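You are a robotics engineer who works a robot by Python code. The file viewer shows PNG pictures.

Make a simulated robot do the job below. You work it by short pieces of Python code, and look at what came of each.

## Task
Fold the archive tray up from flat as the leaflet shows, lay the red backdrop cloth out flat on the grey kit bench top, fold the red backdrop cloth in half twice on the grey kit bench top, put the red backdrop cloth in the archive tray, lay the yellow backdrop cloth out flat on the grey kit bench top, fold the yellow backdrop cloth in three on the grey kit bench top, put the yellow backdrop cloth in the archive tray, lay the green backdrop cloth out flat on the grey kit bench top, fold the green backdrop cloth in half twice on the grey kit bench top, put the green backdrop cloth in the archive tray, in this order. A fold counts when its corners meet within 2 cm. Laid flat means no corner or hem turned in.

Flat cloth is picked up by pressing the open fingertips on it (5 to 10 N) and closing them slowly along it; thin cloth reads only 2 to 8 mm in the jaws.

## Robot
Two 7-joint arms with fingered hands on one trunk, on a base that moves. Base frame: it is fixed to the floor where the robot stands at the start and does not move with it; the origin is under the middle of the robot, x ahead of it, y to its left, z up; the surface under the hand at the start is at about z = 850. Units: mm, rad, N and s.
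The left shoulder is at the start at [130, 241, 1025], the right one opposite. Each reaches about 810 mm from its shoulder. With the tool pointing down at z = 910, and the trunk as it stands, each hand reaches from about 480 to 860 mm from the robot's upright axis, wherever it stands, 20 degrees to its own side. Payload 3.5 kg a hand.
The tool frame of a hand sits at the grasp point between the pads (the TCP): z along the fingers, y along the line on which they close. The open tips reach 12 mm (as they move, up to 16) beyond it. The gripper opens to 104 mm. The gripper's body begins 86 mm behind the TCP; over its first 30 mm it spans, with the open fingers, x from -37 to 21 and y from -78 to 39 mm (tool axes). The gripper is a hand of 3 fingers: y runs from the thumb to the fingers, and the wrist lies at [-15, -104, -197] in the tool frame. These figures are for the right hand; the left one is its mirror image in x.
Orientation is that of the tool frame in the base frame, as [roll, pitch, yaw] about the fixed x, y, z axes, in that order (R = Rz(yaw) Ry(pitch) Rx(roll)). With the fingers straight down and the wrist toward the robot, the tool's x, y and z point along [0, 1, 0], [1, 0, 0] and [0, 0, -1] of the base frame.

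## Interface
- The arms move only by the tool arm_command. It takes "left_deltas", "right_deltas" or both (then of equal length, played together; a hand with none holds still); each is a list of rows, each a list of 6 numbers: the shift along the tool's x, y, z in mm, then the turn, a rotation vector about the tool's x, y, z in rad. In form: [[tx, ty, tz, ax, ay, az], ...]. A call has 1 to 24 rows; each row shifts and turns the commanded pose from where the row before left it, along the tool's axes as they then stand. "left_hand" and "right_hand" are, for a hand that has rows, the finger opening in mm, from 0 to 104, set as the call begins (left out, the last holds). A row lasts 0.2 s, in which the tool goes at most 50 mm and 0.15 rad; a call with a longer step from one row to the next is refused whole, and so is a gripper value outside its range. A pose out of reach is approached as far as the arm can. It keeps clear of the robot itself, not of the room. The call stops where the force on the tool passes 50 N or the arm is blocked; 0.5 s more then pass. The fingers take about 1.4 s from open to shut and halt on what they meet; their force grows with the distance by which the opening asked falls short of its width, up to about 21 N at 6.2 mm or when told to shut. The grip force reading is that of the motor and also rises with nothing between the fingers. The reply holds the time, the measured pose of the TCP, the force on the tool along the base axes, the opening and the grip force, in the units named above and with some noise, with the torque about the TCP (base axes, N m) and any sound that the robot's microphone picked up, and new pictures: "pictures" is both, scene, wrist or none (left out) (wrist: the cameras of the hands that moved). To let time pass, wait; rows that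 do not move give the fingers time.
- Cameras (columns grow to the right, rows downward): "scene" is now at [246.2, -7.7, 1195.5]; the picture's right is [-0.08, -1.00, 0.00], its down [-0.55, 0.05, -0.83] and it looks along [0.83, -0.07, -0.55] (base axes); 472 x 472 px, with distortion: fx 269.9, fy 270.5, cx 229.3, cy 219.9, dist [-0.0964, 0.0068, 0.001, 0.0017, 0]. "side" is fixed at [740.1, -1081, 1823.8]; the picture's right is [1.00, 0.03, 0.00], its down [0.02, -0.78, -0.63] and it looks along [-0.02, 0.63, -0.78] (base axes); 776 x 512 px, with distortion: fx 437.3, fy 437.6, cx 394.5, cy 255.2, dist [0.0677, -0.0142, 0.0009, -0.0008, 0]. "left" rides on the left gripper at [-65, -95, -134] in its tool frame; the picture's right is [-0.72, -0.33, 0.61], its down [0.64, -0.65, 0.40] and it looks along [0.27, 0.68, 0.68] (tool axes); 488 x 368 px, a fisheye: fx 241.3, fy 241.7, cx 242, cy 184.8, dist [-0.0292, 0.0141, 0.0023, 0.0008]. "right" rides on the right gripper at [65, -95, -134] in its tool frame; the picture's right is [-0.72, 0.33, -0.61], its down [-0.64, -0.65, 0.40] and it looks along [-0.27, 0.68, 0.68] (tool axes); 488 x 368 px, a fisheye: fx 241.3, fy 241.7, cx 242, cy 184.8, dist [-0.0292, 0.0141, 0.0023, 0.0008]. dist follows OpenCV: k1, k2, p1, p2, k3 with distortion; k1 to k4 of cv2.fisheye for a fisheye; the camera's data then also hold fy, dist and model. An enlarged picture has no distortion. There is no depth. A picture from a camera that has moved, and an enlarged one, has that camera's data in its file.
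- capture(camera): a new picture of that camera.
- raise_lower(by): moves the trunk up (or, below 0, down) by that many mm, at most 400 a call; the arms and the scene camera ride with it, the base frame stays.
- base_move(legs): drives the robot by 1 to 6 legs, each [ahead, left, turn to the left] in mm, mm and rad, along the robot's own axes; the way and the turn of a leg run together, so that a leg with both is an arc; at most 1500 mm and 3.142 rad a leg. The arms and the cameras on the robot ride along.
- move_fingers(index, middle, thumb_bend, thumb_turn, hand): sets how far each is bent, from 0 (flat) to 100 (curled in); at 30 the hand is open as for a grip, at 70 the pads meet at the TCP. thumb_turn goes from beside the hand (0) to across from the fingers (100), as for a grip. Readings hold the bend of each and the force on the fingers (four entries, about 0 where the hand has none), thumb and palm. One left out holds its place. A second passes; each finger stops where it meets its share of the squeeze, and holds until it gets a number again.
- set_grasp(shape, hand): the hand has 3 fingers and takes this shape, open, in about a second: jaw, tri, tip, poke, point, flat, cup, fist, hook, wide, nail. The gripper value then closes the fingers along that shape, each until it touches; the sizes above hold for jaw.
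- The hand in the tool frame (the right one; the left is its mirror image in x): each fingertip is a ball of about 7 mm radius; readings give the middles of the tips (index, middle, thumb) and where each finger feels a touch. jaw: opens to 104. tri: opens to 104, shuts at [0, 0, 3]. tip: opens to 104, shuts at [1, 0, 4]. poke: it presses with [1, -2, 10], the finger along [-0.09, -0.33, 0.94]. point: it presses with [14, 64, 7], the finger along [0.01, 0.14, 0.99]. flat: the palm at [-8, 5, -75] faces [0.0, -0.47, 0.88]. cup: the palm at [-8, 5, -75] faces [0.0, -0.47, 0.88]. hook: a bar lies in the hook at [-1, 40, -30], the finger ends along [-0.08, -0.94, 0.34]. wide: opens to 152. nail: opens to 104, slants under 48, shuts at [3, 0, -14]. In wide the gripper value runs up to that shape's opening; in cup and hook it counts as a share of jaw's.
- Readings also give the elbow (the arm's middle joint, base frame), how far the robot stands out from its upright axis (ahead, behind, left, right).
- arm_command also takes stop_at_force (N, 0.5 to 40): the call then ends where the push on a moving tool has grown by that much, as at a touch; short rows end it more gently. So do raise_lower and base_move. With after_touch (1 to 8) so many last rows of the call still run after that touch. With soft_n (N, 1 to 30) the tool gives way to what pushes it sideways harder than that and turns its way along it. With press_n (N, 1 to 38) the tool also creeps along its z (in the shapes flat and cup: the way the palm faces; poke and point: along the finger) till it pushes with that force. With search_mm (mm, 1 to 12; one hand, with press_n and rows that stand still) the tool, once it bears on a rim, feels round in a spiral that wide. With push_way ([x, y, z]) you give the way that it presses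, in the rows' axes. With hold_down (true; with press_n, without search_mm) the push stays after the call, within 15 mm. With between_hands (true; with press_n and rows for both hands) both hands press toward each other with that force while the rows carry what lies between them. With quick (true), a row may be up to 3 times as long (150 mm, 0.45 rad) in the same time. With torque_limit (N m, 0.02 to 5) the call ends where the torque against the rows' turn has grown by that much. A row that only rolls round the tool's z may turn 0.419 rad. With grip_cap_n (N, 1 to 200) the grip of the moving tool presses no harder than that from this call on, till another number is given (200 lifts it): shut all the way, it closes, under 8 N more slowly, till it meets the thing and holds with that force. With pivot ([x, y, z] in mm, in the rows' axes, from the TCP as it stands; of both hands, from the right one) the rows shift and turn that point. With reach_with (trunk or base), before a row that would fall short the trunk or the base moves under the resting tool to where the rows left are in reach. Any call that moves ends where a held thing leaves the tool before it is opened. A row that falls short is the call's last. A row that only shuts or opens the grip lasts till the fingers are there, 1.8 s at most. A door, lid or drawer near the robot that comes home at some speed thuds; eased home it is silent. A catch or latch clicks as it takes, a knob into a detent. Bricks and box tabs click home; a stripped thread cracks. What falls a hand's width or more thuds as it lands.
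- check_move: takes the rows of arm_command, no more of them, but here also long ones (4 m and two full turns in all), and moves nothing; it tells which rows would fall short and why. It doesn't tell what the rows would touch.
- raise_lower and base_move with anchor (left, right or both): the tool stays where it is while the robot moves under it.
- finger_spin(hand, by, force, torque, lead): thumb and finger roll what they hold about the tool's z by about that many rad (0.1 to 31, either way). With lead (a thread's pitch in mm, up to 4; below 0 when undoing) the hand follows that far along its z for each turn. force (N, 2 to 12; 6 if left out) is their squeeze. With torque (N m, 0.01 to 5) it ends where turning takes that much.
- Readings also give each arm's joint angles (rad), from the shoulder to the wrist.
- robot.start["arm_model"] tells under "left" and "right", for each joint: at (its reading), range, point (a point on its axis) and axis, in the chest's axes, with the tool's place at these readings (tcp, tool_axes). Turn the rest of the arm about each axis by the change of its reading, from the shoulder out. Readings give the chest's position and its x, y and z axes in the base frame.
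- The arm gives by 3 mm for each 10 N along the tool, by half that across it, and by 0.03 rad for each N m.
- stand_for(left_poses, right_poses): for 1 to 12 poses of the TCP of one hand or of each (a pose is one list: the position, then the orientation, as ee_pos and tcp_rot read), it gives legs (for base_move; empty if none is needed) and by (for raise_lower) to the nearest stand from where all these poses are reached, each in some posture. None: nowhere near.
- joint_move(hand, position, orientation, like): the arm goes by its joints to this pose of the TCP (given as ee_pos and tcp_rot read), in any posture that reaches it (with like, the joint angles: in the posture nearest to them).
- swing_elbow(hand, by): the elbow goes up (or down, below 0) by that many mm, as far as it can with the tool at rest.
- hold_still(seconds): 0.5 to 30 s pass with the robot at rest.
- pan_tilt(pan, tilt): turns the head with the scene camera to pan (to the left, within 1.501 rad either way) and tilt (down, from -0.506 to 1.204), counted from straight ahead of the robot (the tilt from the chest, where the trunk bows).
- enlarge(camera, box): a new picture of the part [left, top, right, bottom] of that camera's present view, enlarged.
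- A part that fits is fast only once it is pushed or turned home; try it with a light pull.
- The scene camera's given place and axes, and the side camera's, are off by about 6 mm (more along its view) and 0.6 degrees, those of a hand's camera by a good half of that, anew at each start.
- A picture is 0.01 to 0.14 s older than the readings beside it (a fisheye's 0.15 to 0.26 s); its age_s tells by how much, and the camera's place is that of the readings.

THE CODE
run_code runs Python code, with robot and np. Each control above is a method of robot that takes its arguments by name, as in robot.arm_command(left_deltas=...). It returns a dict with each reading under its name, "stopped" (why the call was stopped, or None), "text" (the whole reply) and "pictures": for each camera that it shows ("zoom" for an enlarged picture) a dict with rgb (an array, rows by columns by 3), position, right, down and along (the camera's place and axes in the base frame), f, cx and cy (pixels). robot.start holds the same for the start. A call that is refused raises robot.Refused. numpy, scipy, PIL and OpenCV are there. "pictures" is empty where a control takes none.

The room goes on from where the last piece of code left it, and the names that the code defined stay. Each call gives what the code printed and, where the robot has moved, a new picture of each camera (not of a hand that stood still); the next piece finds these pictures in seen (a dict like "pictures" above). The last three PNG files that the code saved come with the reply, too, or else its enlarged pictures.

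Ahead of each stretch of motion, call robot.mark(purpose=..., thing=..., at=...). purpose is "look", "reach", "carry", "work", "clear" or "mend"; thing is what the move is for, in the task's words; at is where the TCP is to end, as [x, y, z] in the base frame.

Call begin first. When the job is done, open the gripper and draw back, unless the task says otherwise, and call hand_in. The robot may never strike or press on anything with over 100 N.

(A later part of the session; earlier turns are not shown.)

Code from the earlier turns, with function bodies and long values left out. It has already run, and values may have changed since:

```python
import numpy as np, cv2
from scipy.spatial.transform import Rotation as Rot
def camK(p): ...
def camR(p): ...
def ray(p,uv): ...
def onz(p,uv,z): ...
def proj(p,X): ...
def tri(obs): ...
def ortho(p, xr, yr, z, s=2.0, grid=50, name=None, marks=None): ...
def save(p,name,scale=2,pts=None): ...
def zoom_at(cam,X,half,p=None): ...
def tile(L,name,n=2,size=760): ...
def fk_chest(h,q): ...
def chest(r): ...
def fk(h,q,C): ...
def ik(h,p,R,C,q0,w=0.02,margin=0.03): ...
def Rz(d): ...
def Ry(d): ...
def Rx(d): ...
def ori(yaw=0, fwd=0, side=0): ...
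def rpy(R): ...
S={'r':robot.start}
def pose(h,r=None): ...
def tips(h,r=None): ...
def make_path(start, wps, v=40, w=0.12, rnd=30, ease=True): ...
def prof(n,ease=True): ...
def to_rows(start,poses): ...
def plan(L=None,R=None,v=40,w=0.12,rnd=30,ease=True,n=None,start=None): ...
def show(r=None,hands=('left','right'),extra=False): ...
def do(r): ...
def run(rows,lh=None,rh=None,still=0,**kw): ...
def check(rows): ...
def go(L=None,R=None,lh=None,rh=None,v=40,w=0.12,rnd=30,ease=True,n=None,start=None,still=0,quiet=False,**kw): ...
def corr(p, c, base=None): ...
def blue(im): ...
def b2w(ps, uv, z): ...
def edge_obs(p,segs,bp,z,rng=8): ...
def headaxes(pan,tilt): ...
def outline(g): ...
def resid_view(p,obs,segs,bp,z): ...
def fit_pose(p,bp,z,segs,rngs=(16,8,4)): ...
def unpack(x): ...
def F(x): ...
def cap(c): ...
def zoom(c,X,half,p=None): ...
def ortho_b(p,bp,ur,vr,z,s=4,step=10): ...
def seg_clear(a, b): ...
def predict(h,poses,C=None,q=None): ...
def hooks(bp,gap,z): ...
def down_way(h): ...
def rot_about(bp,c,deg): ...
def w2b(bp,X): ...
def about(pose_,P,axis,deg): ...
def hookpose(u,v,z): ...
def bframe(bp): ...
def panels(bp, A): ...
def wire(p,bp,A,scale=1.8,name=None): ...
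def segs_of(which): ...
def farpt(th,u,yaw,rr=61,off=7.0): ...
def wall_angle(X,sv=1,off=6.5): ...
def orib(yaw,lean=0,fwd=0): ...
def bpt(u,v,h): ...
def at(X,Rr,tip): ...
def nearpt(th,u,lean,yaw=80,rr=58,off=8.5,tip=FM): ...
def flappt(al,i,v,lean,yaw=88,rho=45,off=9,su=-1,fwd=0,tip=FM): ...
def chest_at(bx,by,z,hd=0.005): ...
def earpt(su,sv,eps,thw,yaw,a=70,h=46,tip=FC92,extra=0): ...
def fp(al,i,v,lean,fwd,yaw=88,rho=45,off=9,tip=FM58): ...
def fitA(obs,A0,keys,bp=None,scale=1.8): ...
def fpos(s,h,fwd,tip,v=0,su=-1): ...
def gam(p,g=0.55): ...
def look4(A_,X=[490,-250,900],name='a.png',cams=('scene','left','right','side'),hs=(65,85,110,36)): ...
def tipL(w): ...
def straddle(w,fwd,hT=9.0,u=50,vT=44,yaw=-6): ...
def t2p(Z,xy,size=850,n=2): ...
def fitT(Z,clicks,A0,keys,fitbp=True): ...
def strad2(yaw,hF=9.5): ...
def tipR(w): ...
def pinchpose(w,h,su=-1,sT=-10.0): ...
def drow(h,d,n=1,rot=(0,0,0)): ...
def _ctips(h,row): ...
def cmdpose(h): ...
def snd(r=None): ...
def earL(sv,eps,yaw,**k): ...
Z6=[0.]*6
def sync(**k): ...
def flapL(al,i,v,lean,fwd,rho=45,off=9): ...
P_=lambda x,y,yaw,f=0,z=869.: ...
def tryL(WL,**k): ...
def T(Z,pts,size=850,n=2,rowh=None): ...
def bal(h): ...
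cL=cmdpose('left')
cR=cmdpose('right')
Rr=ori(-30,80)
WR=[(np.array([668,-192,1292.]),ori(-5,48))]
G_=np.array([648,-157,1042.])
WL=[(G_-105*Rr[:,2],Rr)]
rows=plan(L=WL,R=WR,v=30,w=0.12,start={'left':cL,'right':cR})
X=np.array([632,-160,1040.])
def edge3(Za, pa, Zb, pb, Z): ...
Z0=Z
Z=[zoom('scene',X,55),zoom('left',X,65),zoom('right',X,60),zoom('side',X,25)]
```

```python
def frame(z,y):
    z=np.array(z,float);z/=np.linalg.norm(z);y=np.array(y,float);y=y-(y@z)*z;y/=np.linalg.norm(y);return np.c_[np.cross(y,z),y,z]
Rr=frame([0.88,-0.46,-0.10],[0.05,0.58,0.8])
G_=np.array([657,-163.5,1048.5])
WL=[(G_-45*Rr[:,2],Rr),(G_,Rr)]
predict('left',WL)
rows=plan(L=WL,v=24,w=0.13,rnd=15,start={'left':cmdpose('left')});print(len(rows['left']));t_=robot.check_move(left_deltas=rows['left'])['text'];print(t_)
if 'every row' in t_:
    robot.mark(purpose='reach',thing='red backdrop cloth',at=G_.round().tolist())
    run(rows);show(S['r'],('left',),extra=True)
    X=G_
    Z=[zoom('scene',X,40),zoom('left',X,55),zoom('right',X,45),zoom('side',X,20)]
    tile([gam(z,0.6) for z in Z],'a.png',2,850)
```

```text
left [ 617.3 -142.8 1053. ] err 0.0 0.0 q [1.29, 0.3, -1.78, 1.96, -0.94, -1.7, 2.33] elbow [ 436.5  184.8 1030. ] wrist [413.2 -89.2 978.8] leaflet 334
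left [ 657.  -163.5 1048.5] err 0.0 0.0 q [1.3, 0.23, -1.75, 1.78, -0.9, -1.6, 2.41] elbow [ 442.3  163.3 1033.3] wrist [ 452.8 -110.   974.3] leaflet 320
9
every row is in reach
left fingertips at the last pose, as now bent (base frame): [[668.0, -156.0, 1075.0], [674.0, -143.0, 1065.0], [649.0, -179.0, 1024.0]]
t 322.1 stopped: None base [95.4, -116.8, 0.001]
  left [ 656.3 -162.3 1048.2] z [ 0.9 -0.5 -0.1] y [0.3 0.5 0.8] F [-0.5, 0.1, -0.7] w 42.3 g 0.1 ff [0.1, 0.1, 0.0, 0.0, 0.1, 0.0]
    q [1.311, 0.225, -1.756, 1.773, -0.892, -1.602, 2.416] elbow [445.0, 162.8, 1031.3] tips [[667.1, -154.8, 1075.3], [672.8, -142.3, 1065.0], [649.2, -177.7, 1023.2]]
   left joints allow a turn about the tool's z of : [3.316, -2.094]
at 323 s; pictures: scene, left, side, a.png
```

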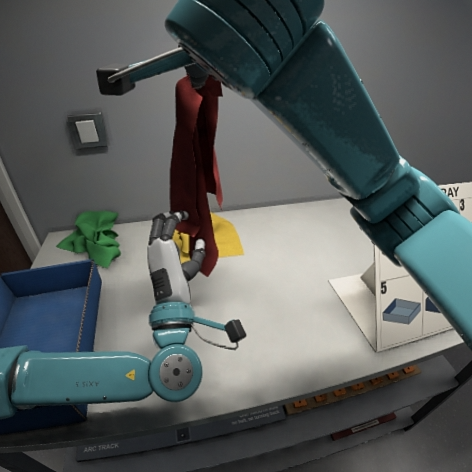

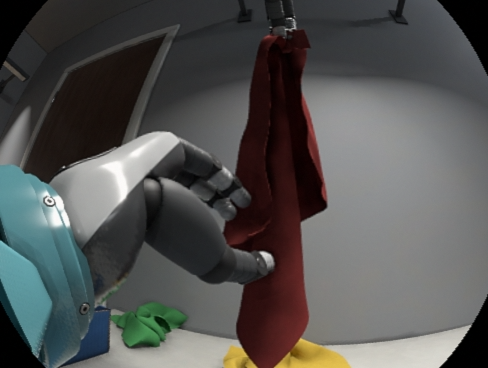

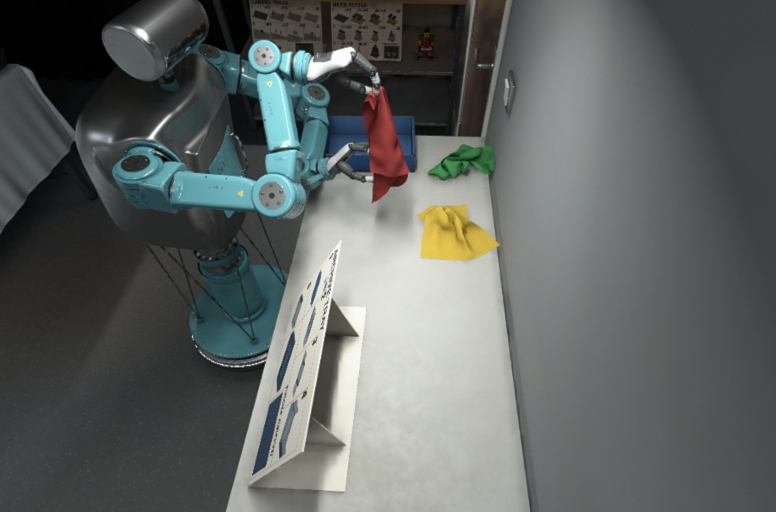

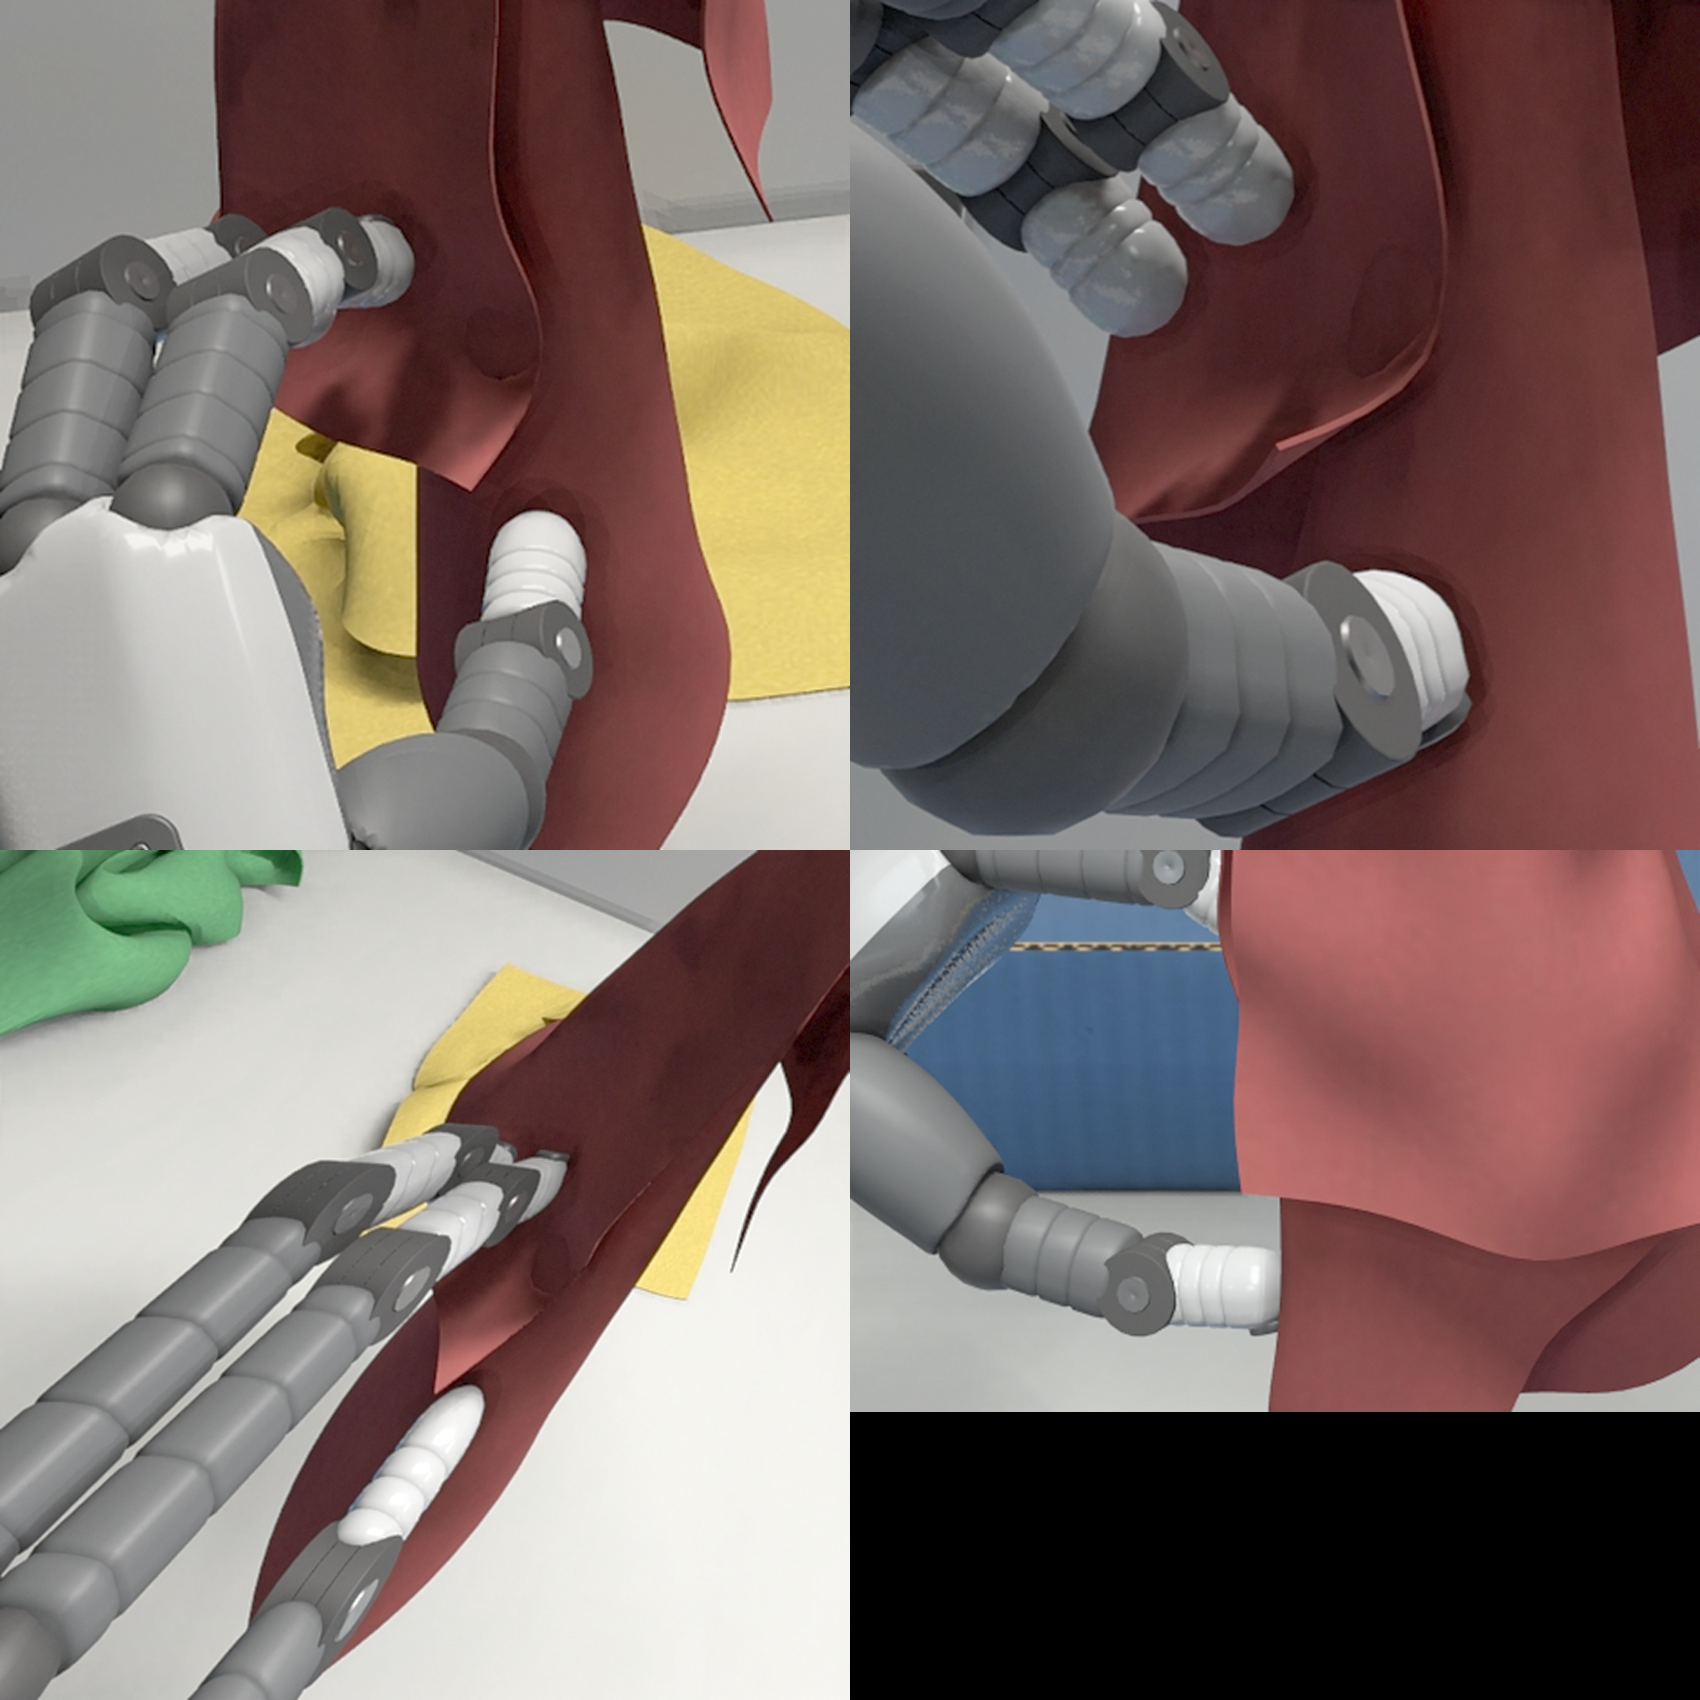

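```python
do(robot.arm_command(left_deltas=[Z6]*4,left_hand=0));show(S['r'],('left',),extra=True)
Z=[zoom('scene',X,40),zoom('left',X,55),zoom('right',X,45),zoom('side',X,20)]
tile([gam(z,0.6) for z in Z],'a.png',2,850)
```

```text
t 324.3 stopped: None base [95.3, -116.8, 0.001]
  left [ 656.2 -162.2 1048.4] z [ 0.9 -0.5 -0.1] y [0.3 0.5 0.8] F [0.6, 0.2, -0.7] w 7.0 g 0.0 ff [0.0, 0.1, 0.1, 0.1, 0.1, 0.0]
    q [1.311, 0.227, -1.756, 1.775, -0.892, -1.602, 2.416] elbow [445.0, 162.8, 1031.3] tips [[660.2, -165.1, 1057.8], [665.7, -152.0, 1047.4], [654.3, -170.2, 1035.8]]
   left_mean force : [-0.07, 0.0, 0.02]
   right_mean force : [0.06, 0.12, -0.12]
   left joints allow a turn about the tool's z of : [3.316, -2.094]
at 328 s; pictures: scene, left, side, a.png
```

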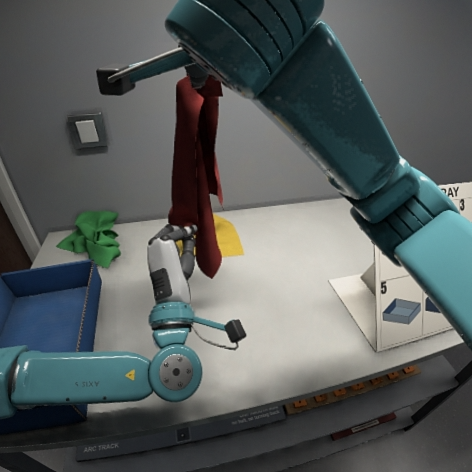

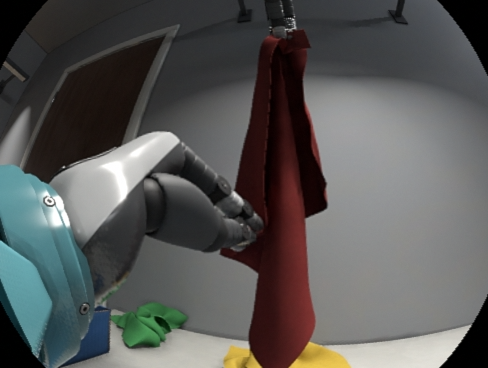

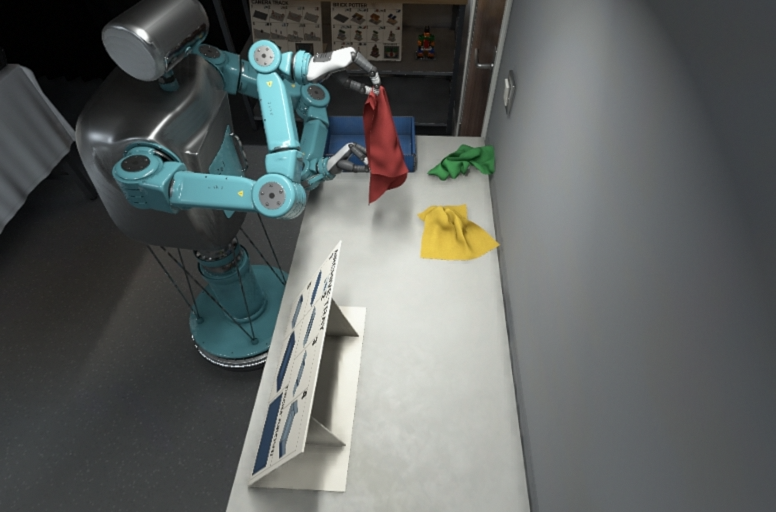

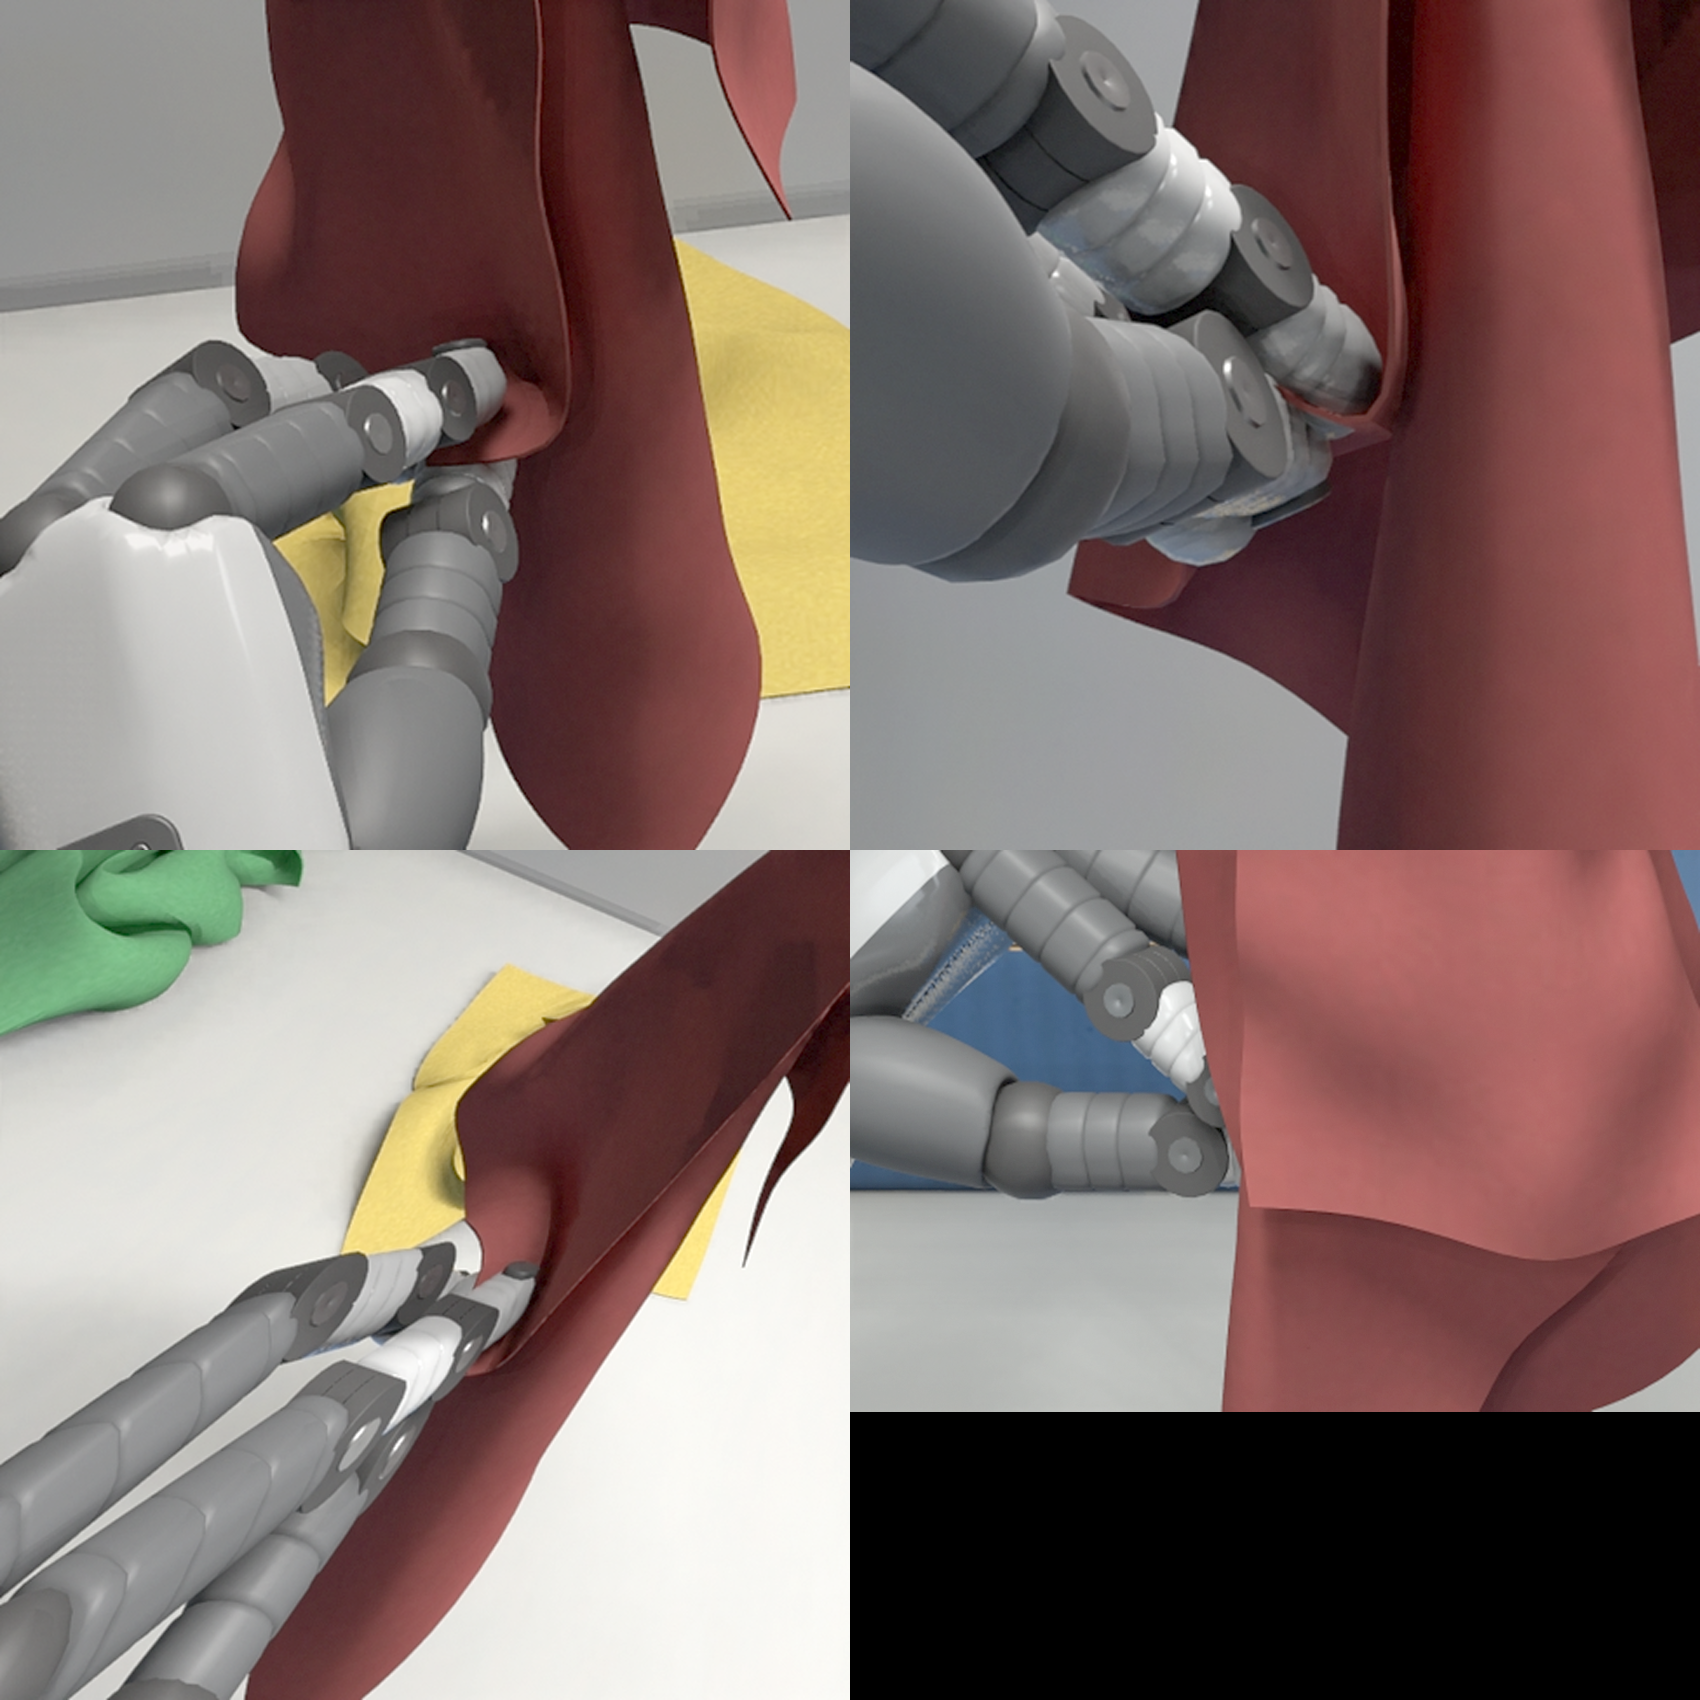

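```python
cL=cmdpose('left');cR=cmdpose('right')
Rm=Rot.from_matrix([cL[1],ori(-42,55)]).mean().as_matrix()
WL=[(np.array([668,-92,1095.]),Rm),(np.array([705,-45,1165.]),ori(-42,55))]
WR=[(np.array([690,-242,1245.]),ori(3,42)),(np.array([715,-270,1165.]),ori(10,35))]
predict('left',WL);predict('right',WR)
rows=plan(L=WL,R=WR,v=20,w=0.10,rnd=50,start={'left':cL,'right':cR});print(len(rows['left']));t_=robot.check_move(left_deltas=rows['left'],right_deltas=rows['right'])['text'];print(t_)
if 'every row' in t_:
    robot.mark(purpose='work',thing='red backdrop cloth',at=[705,-45,1165])
    run(rows);show(S['r'],extra=True)
    X=[710,-160,1040]
    Z=[zoom('scene',X,125),zoom('left',pose('left')[0],70),zoom('right',pose('right')[0],70),zoom('side',X,65)]
    tile([gam(z,0.6) for z in Z],'a.png',2,850)
```

```text
left [ 668.  -92. 1095.] err 0.0 0.0 q [1.65, 0.68, -1.84, 2.1, -0.68, -1.11, 2.3] elbow [ 421.6  290.6 1134.5] wrist [ 481.6   27.1 1062.2] leaflet 388
left [ 705.  -45. 1165.] err 0.0 0.0 q [2.13, 0.84, -1.98, 1.92, -0.47, -0.35, 2.27] elbow [ 378.5  330.3 1238.1] wrist [ 550.5  114.4 1192.5] leaflet 444
right [ 690. -242. 1245.] err 0.0 0.0 q [1.5, 0.4, -0.69, 2.02, 0.31, -1.68, 0.77] elbow [ 455.9 -458.8 1118.5] wrist [ 481.5 -268.1 1321.6] leaflet 135
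right [ 715. -270. 1165.] err 0.0 0.0 q [1.3, 0.54, -0.62, 1.99, 0.47, -1.45, 0.67] elbow [ 427.1 -497.4 1072.6] wrist [ 521.9 -319.4 1266.6] leaflet 135
11
every row is in reach
left fingertips at the last pose, as now bent (base frame): [[704.0, -51.0, 1165.0], [714.0, -37.0, 1163.0], [709.0, -44.0, 1164.0]]
right fingertips at the last pose, as now bent (base frame): [[721.0, -261.0, 1167.0], [725.0, -279.0, 1167.0], [710.0, -268.0, 1161.0]]
t 330.8 stopped: None base [95.4, -116.8, 0.001]
  left [ 707.   -45.8 1167.6] z [ 0.6 -0.6 -0.6] y [ 0.4 -0.4  0.8] F [0.3, 0.1, 0.1] w 0.0 g 21.3 ff [0.0, 0.0, 0.0, 0.1, 0.1, 0.1]
    q [2.068, 0.852, -1.897, 1.908, -0.37, -0.318, 2.142] elbow [381.9, 334.0, 1227.7] tips [[704.0, -52.1, 1165.9], [717.1, -37.9, 1165.3], [710.9, -43.8, 1166.6]]
  right [ 714.3 -271.2 1165.8] z [ 0.6  0.1 -0.8] y [0.8 0.1 0.6] F [0.0, -0.5, -0.5] w 4.2 g 21.3 ff [0.0, 0.1, 0.0, 0.0, 0.1, 0.1]
    q [1.29, 0.532, -0.609, 1.99, 0.469, -1.454, 0.661] elbow [425.3, -497.3, 1069.7] tips [[720.1, -262.1, 1168.2], [724.9, -280.4, 1168.0], [709.7, -268.6, 1160.8]]
   left joints allow a turn about the tool's z of : [5.411, -2.618]
   right joints allow a turn about the tool's z of : [0.873, -3.491]
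at 332 s; pictures: scene, right, left, side, a.png
```

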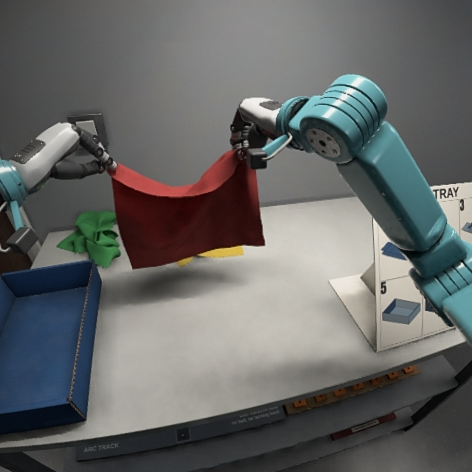

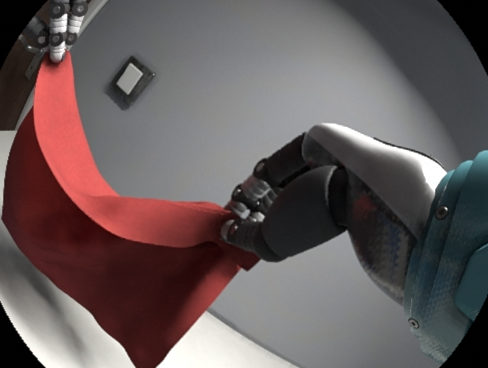

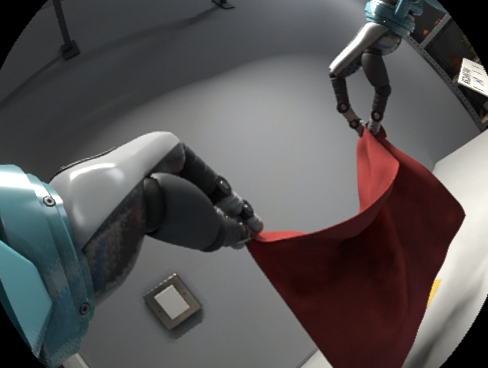

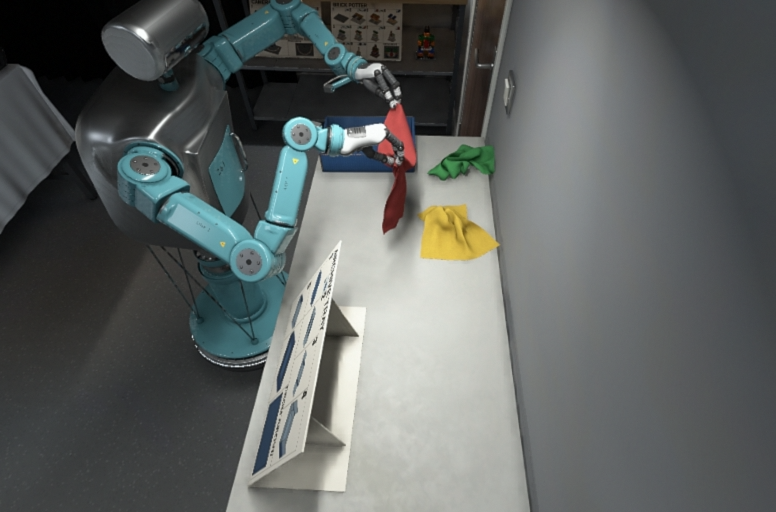

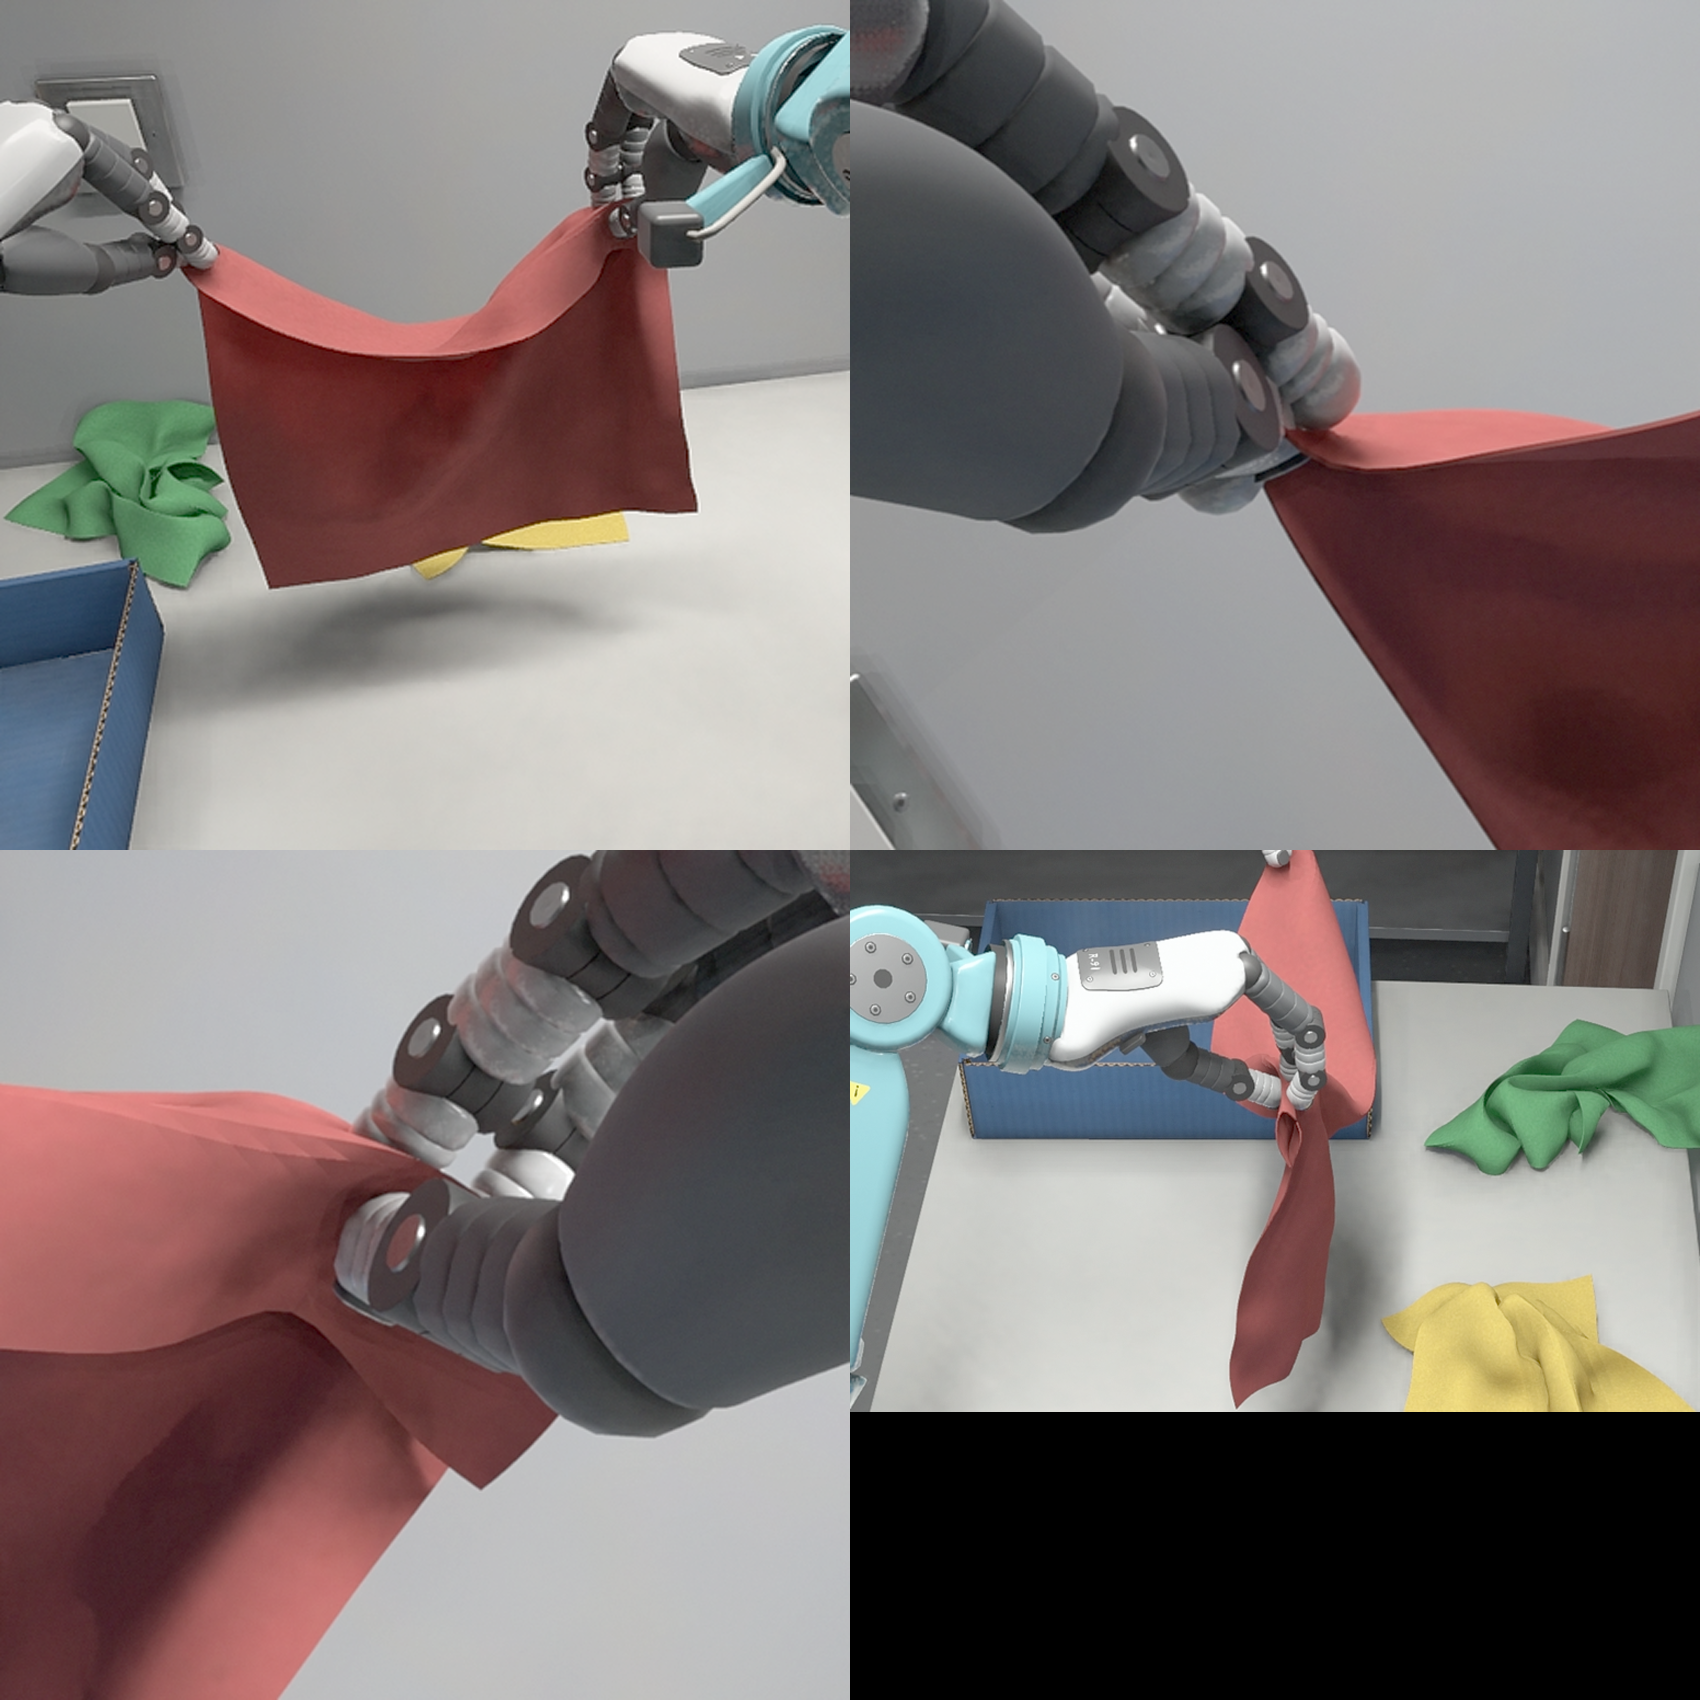

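```python
Z=[zoom('scene',X,125),zoom('left',[720,-200,1020],135),zoom('right',[720,-120,1040],135),zoom('side',X,75)]
tile([gam(z,0.6) for z in Z],'a.png',2,850)
```

```text
at 332 s; pictures: a.png
```

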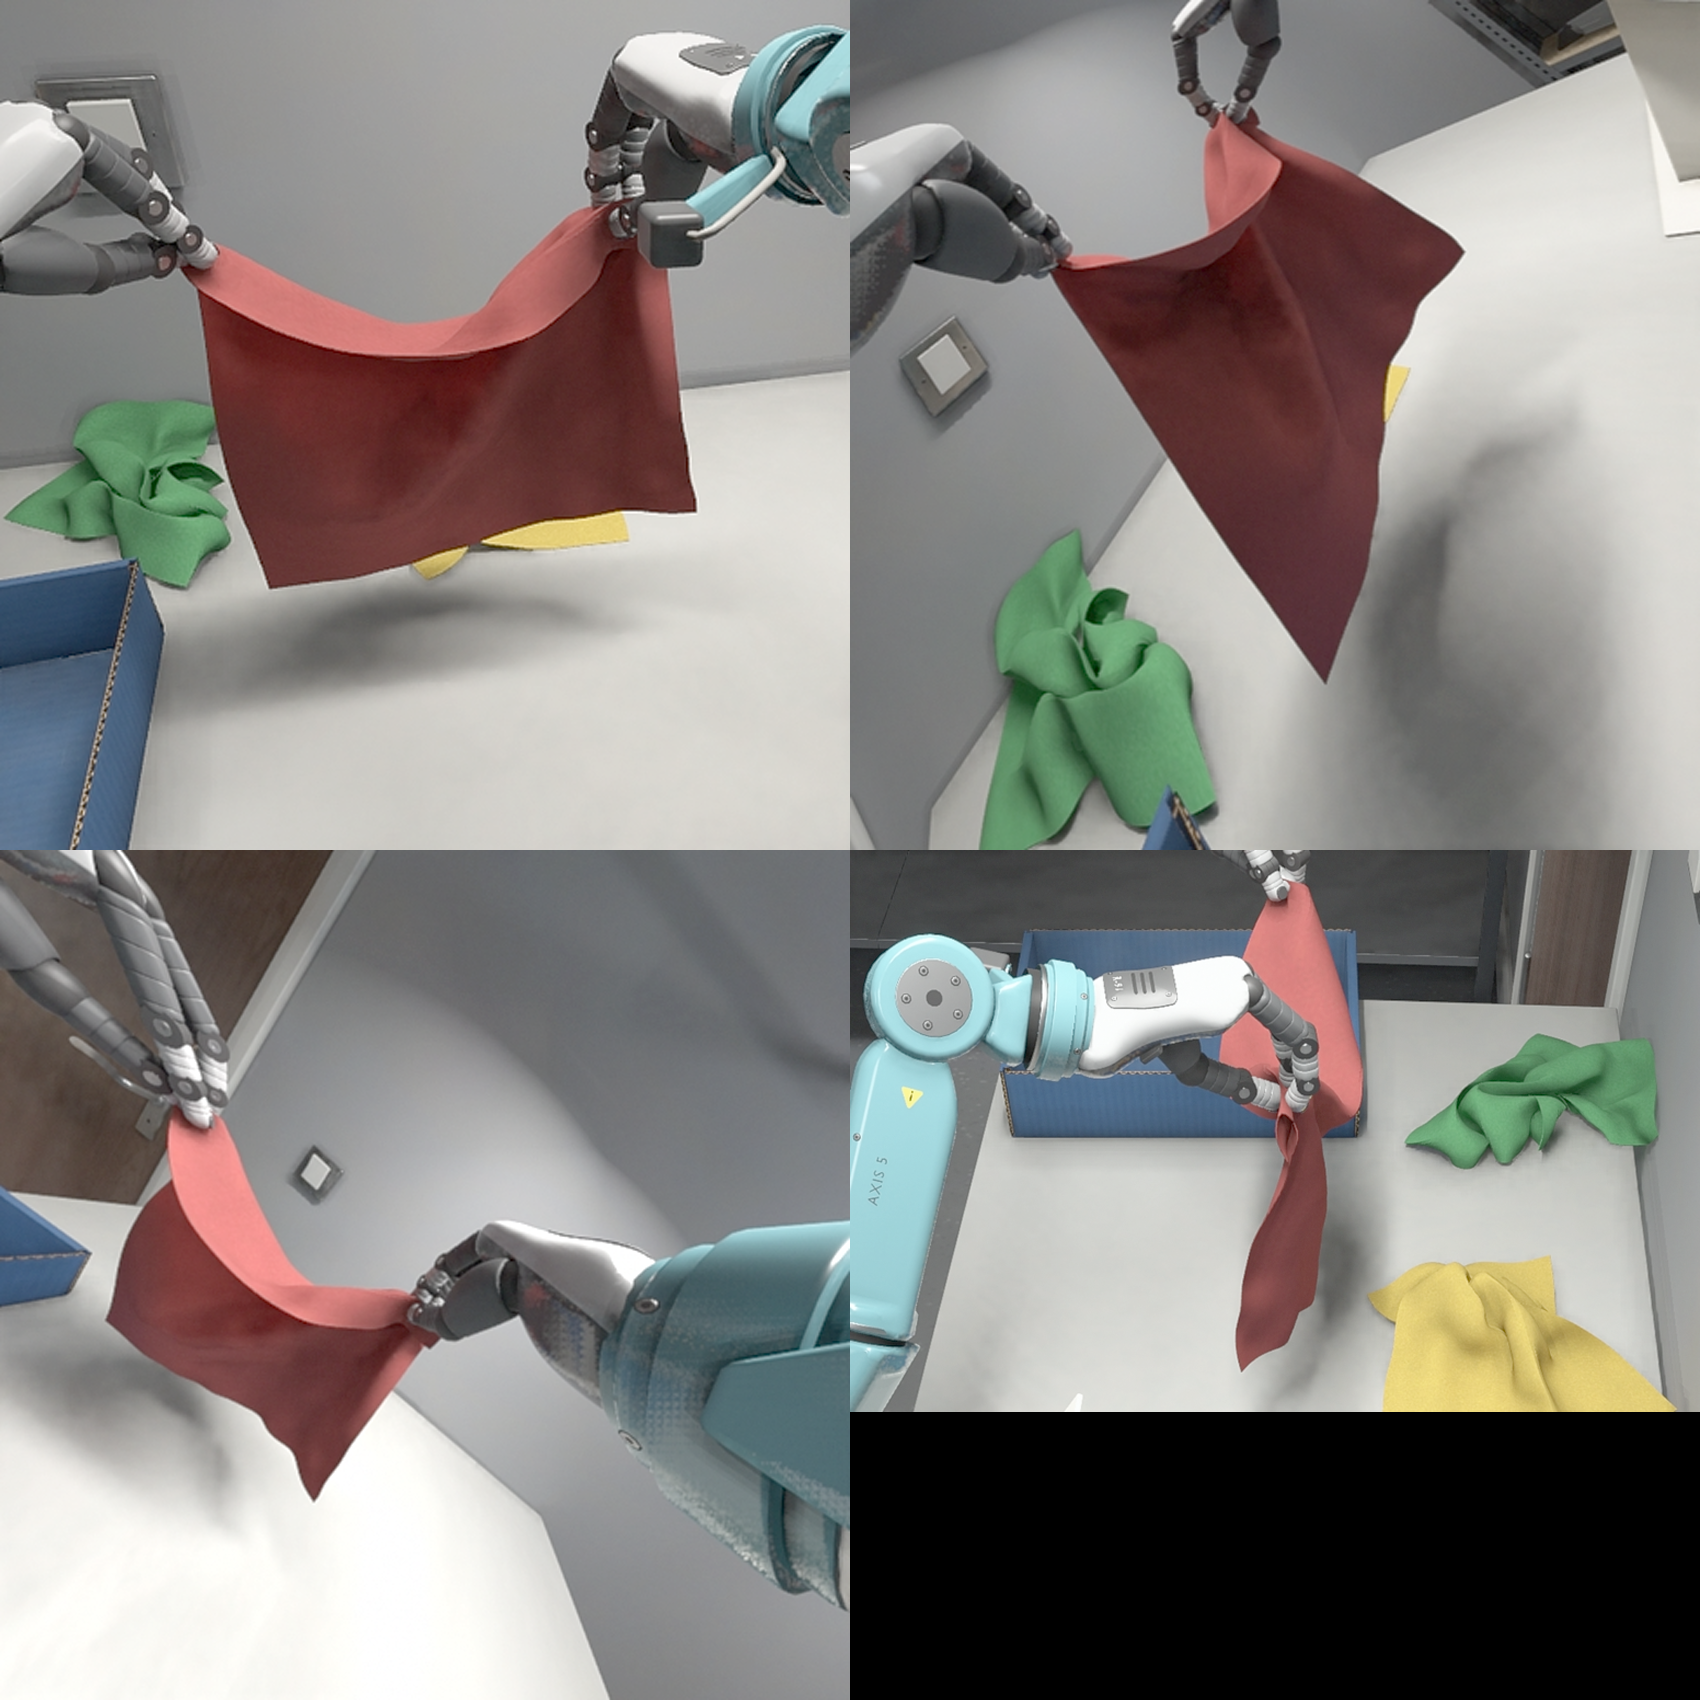

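```python
bl=T(Z,[(270,588),(1326,683),(107,1320)]);br=T(Z,[(697,511),(1464,251),(314,1501),(1241,1371)])
print(np.linalg.norm(bl-br),np.linalg.norm(bl-pose('left')[0]),np.linalg.norm(br-pose('right')[0]))
e=edge3(0,[(200,288),(250,318),(310,343),(380,356),(450,357),(510,343),(560,310),(595,272),(612,250)],0,[(171,1108),(169,1160),(180,1205),(210,1250),(250,1290),(300,1318),(350,1329),(400,1325)],Z)
print(np.linalg.norm(np.diff(e,axis=0),axis=1).sum())
```

```text
[741.8 -30.9 907.2] [1.2 1.4 2.6] [[801.3, -17.5], [784.5, -42.1], [779.6, 7.9]]
[ 689.5 -320.6  961. ] [0.8 0.5 1.8 0.6] [[810.1, -374.3], [771.4, -504.5], [751.1, -356.5], [682.3, -224.5]]
299.2654970988175 263.14143485773843 212.14360528320293
[ 698.9  -48.  1150.8] 0.4
[ 690.7  -69.1 1135. ] 0.3
[ 682.7  -96.1 1121.5] 0.4
[ 679.1 -129.7 1111.8] 0.1
[ 683.1 -165.9 1104. ] 0.1
[ 706.5 -202.4 1095.4] 0.1
[ 706.8 -232.2 1112.6] 0.0
[ 584.  -220.1 1191. ] 0.0
[ 564.4 -221.4 1208.2] 0.0
382.22587733379856
at 332 s; pictures: none, as the robot has not moved
```

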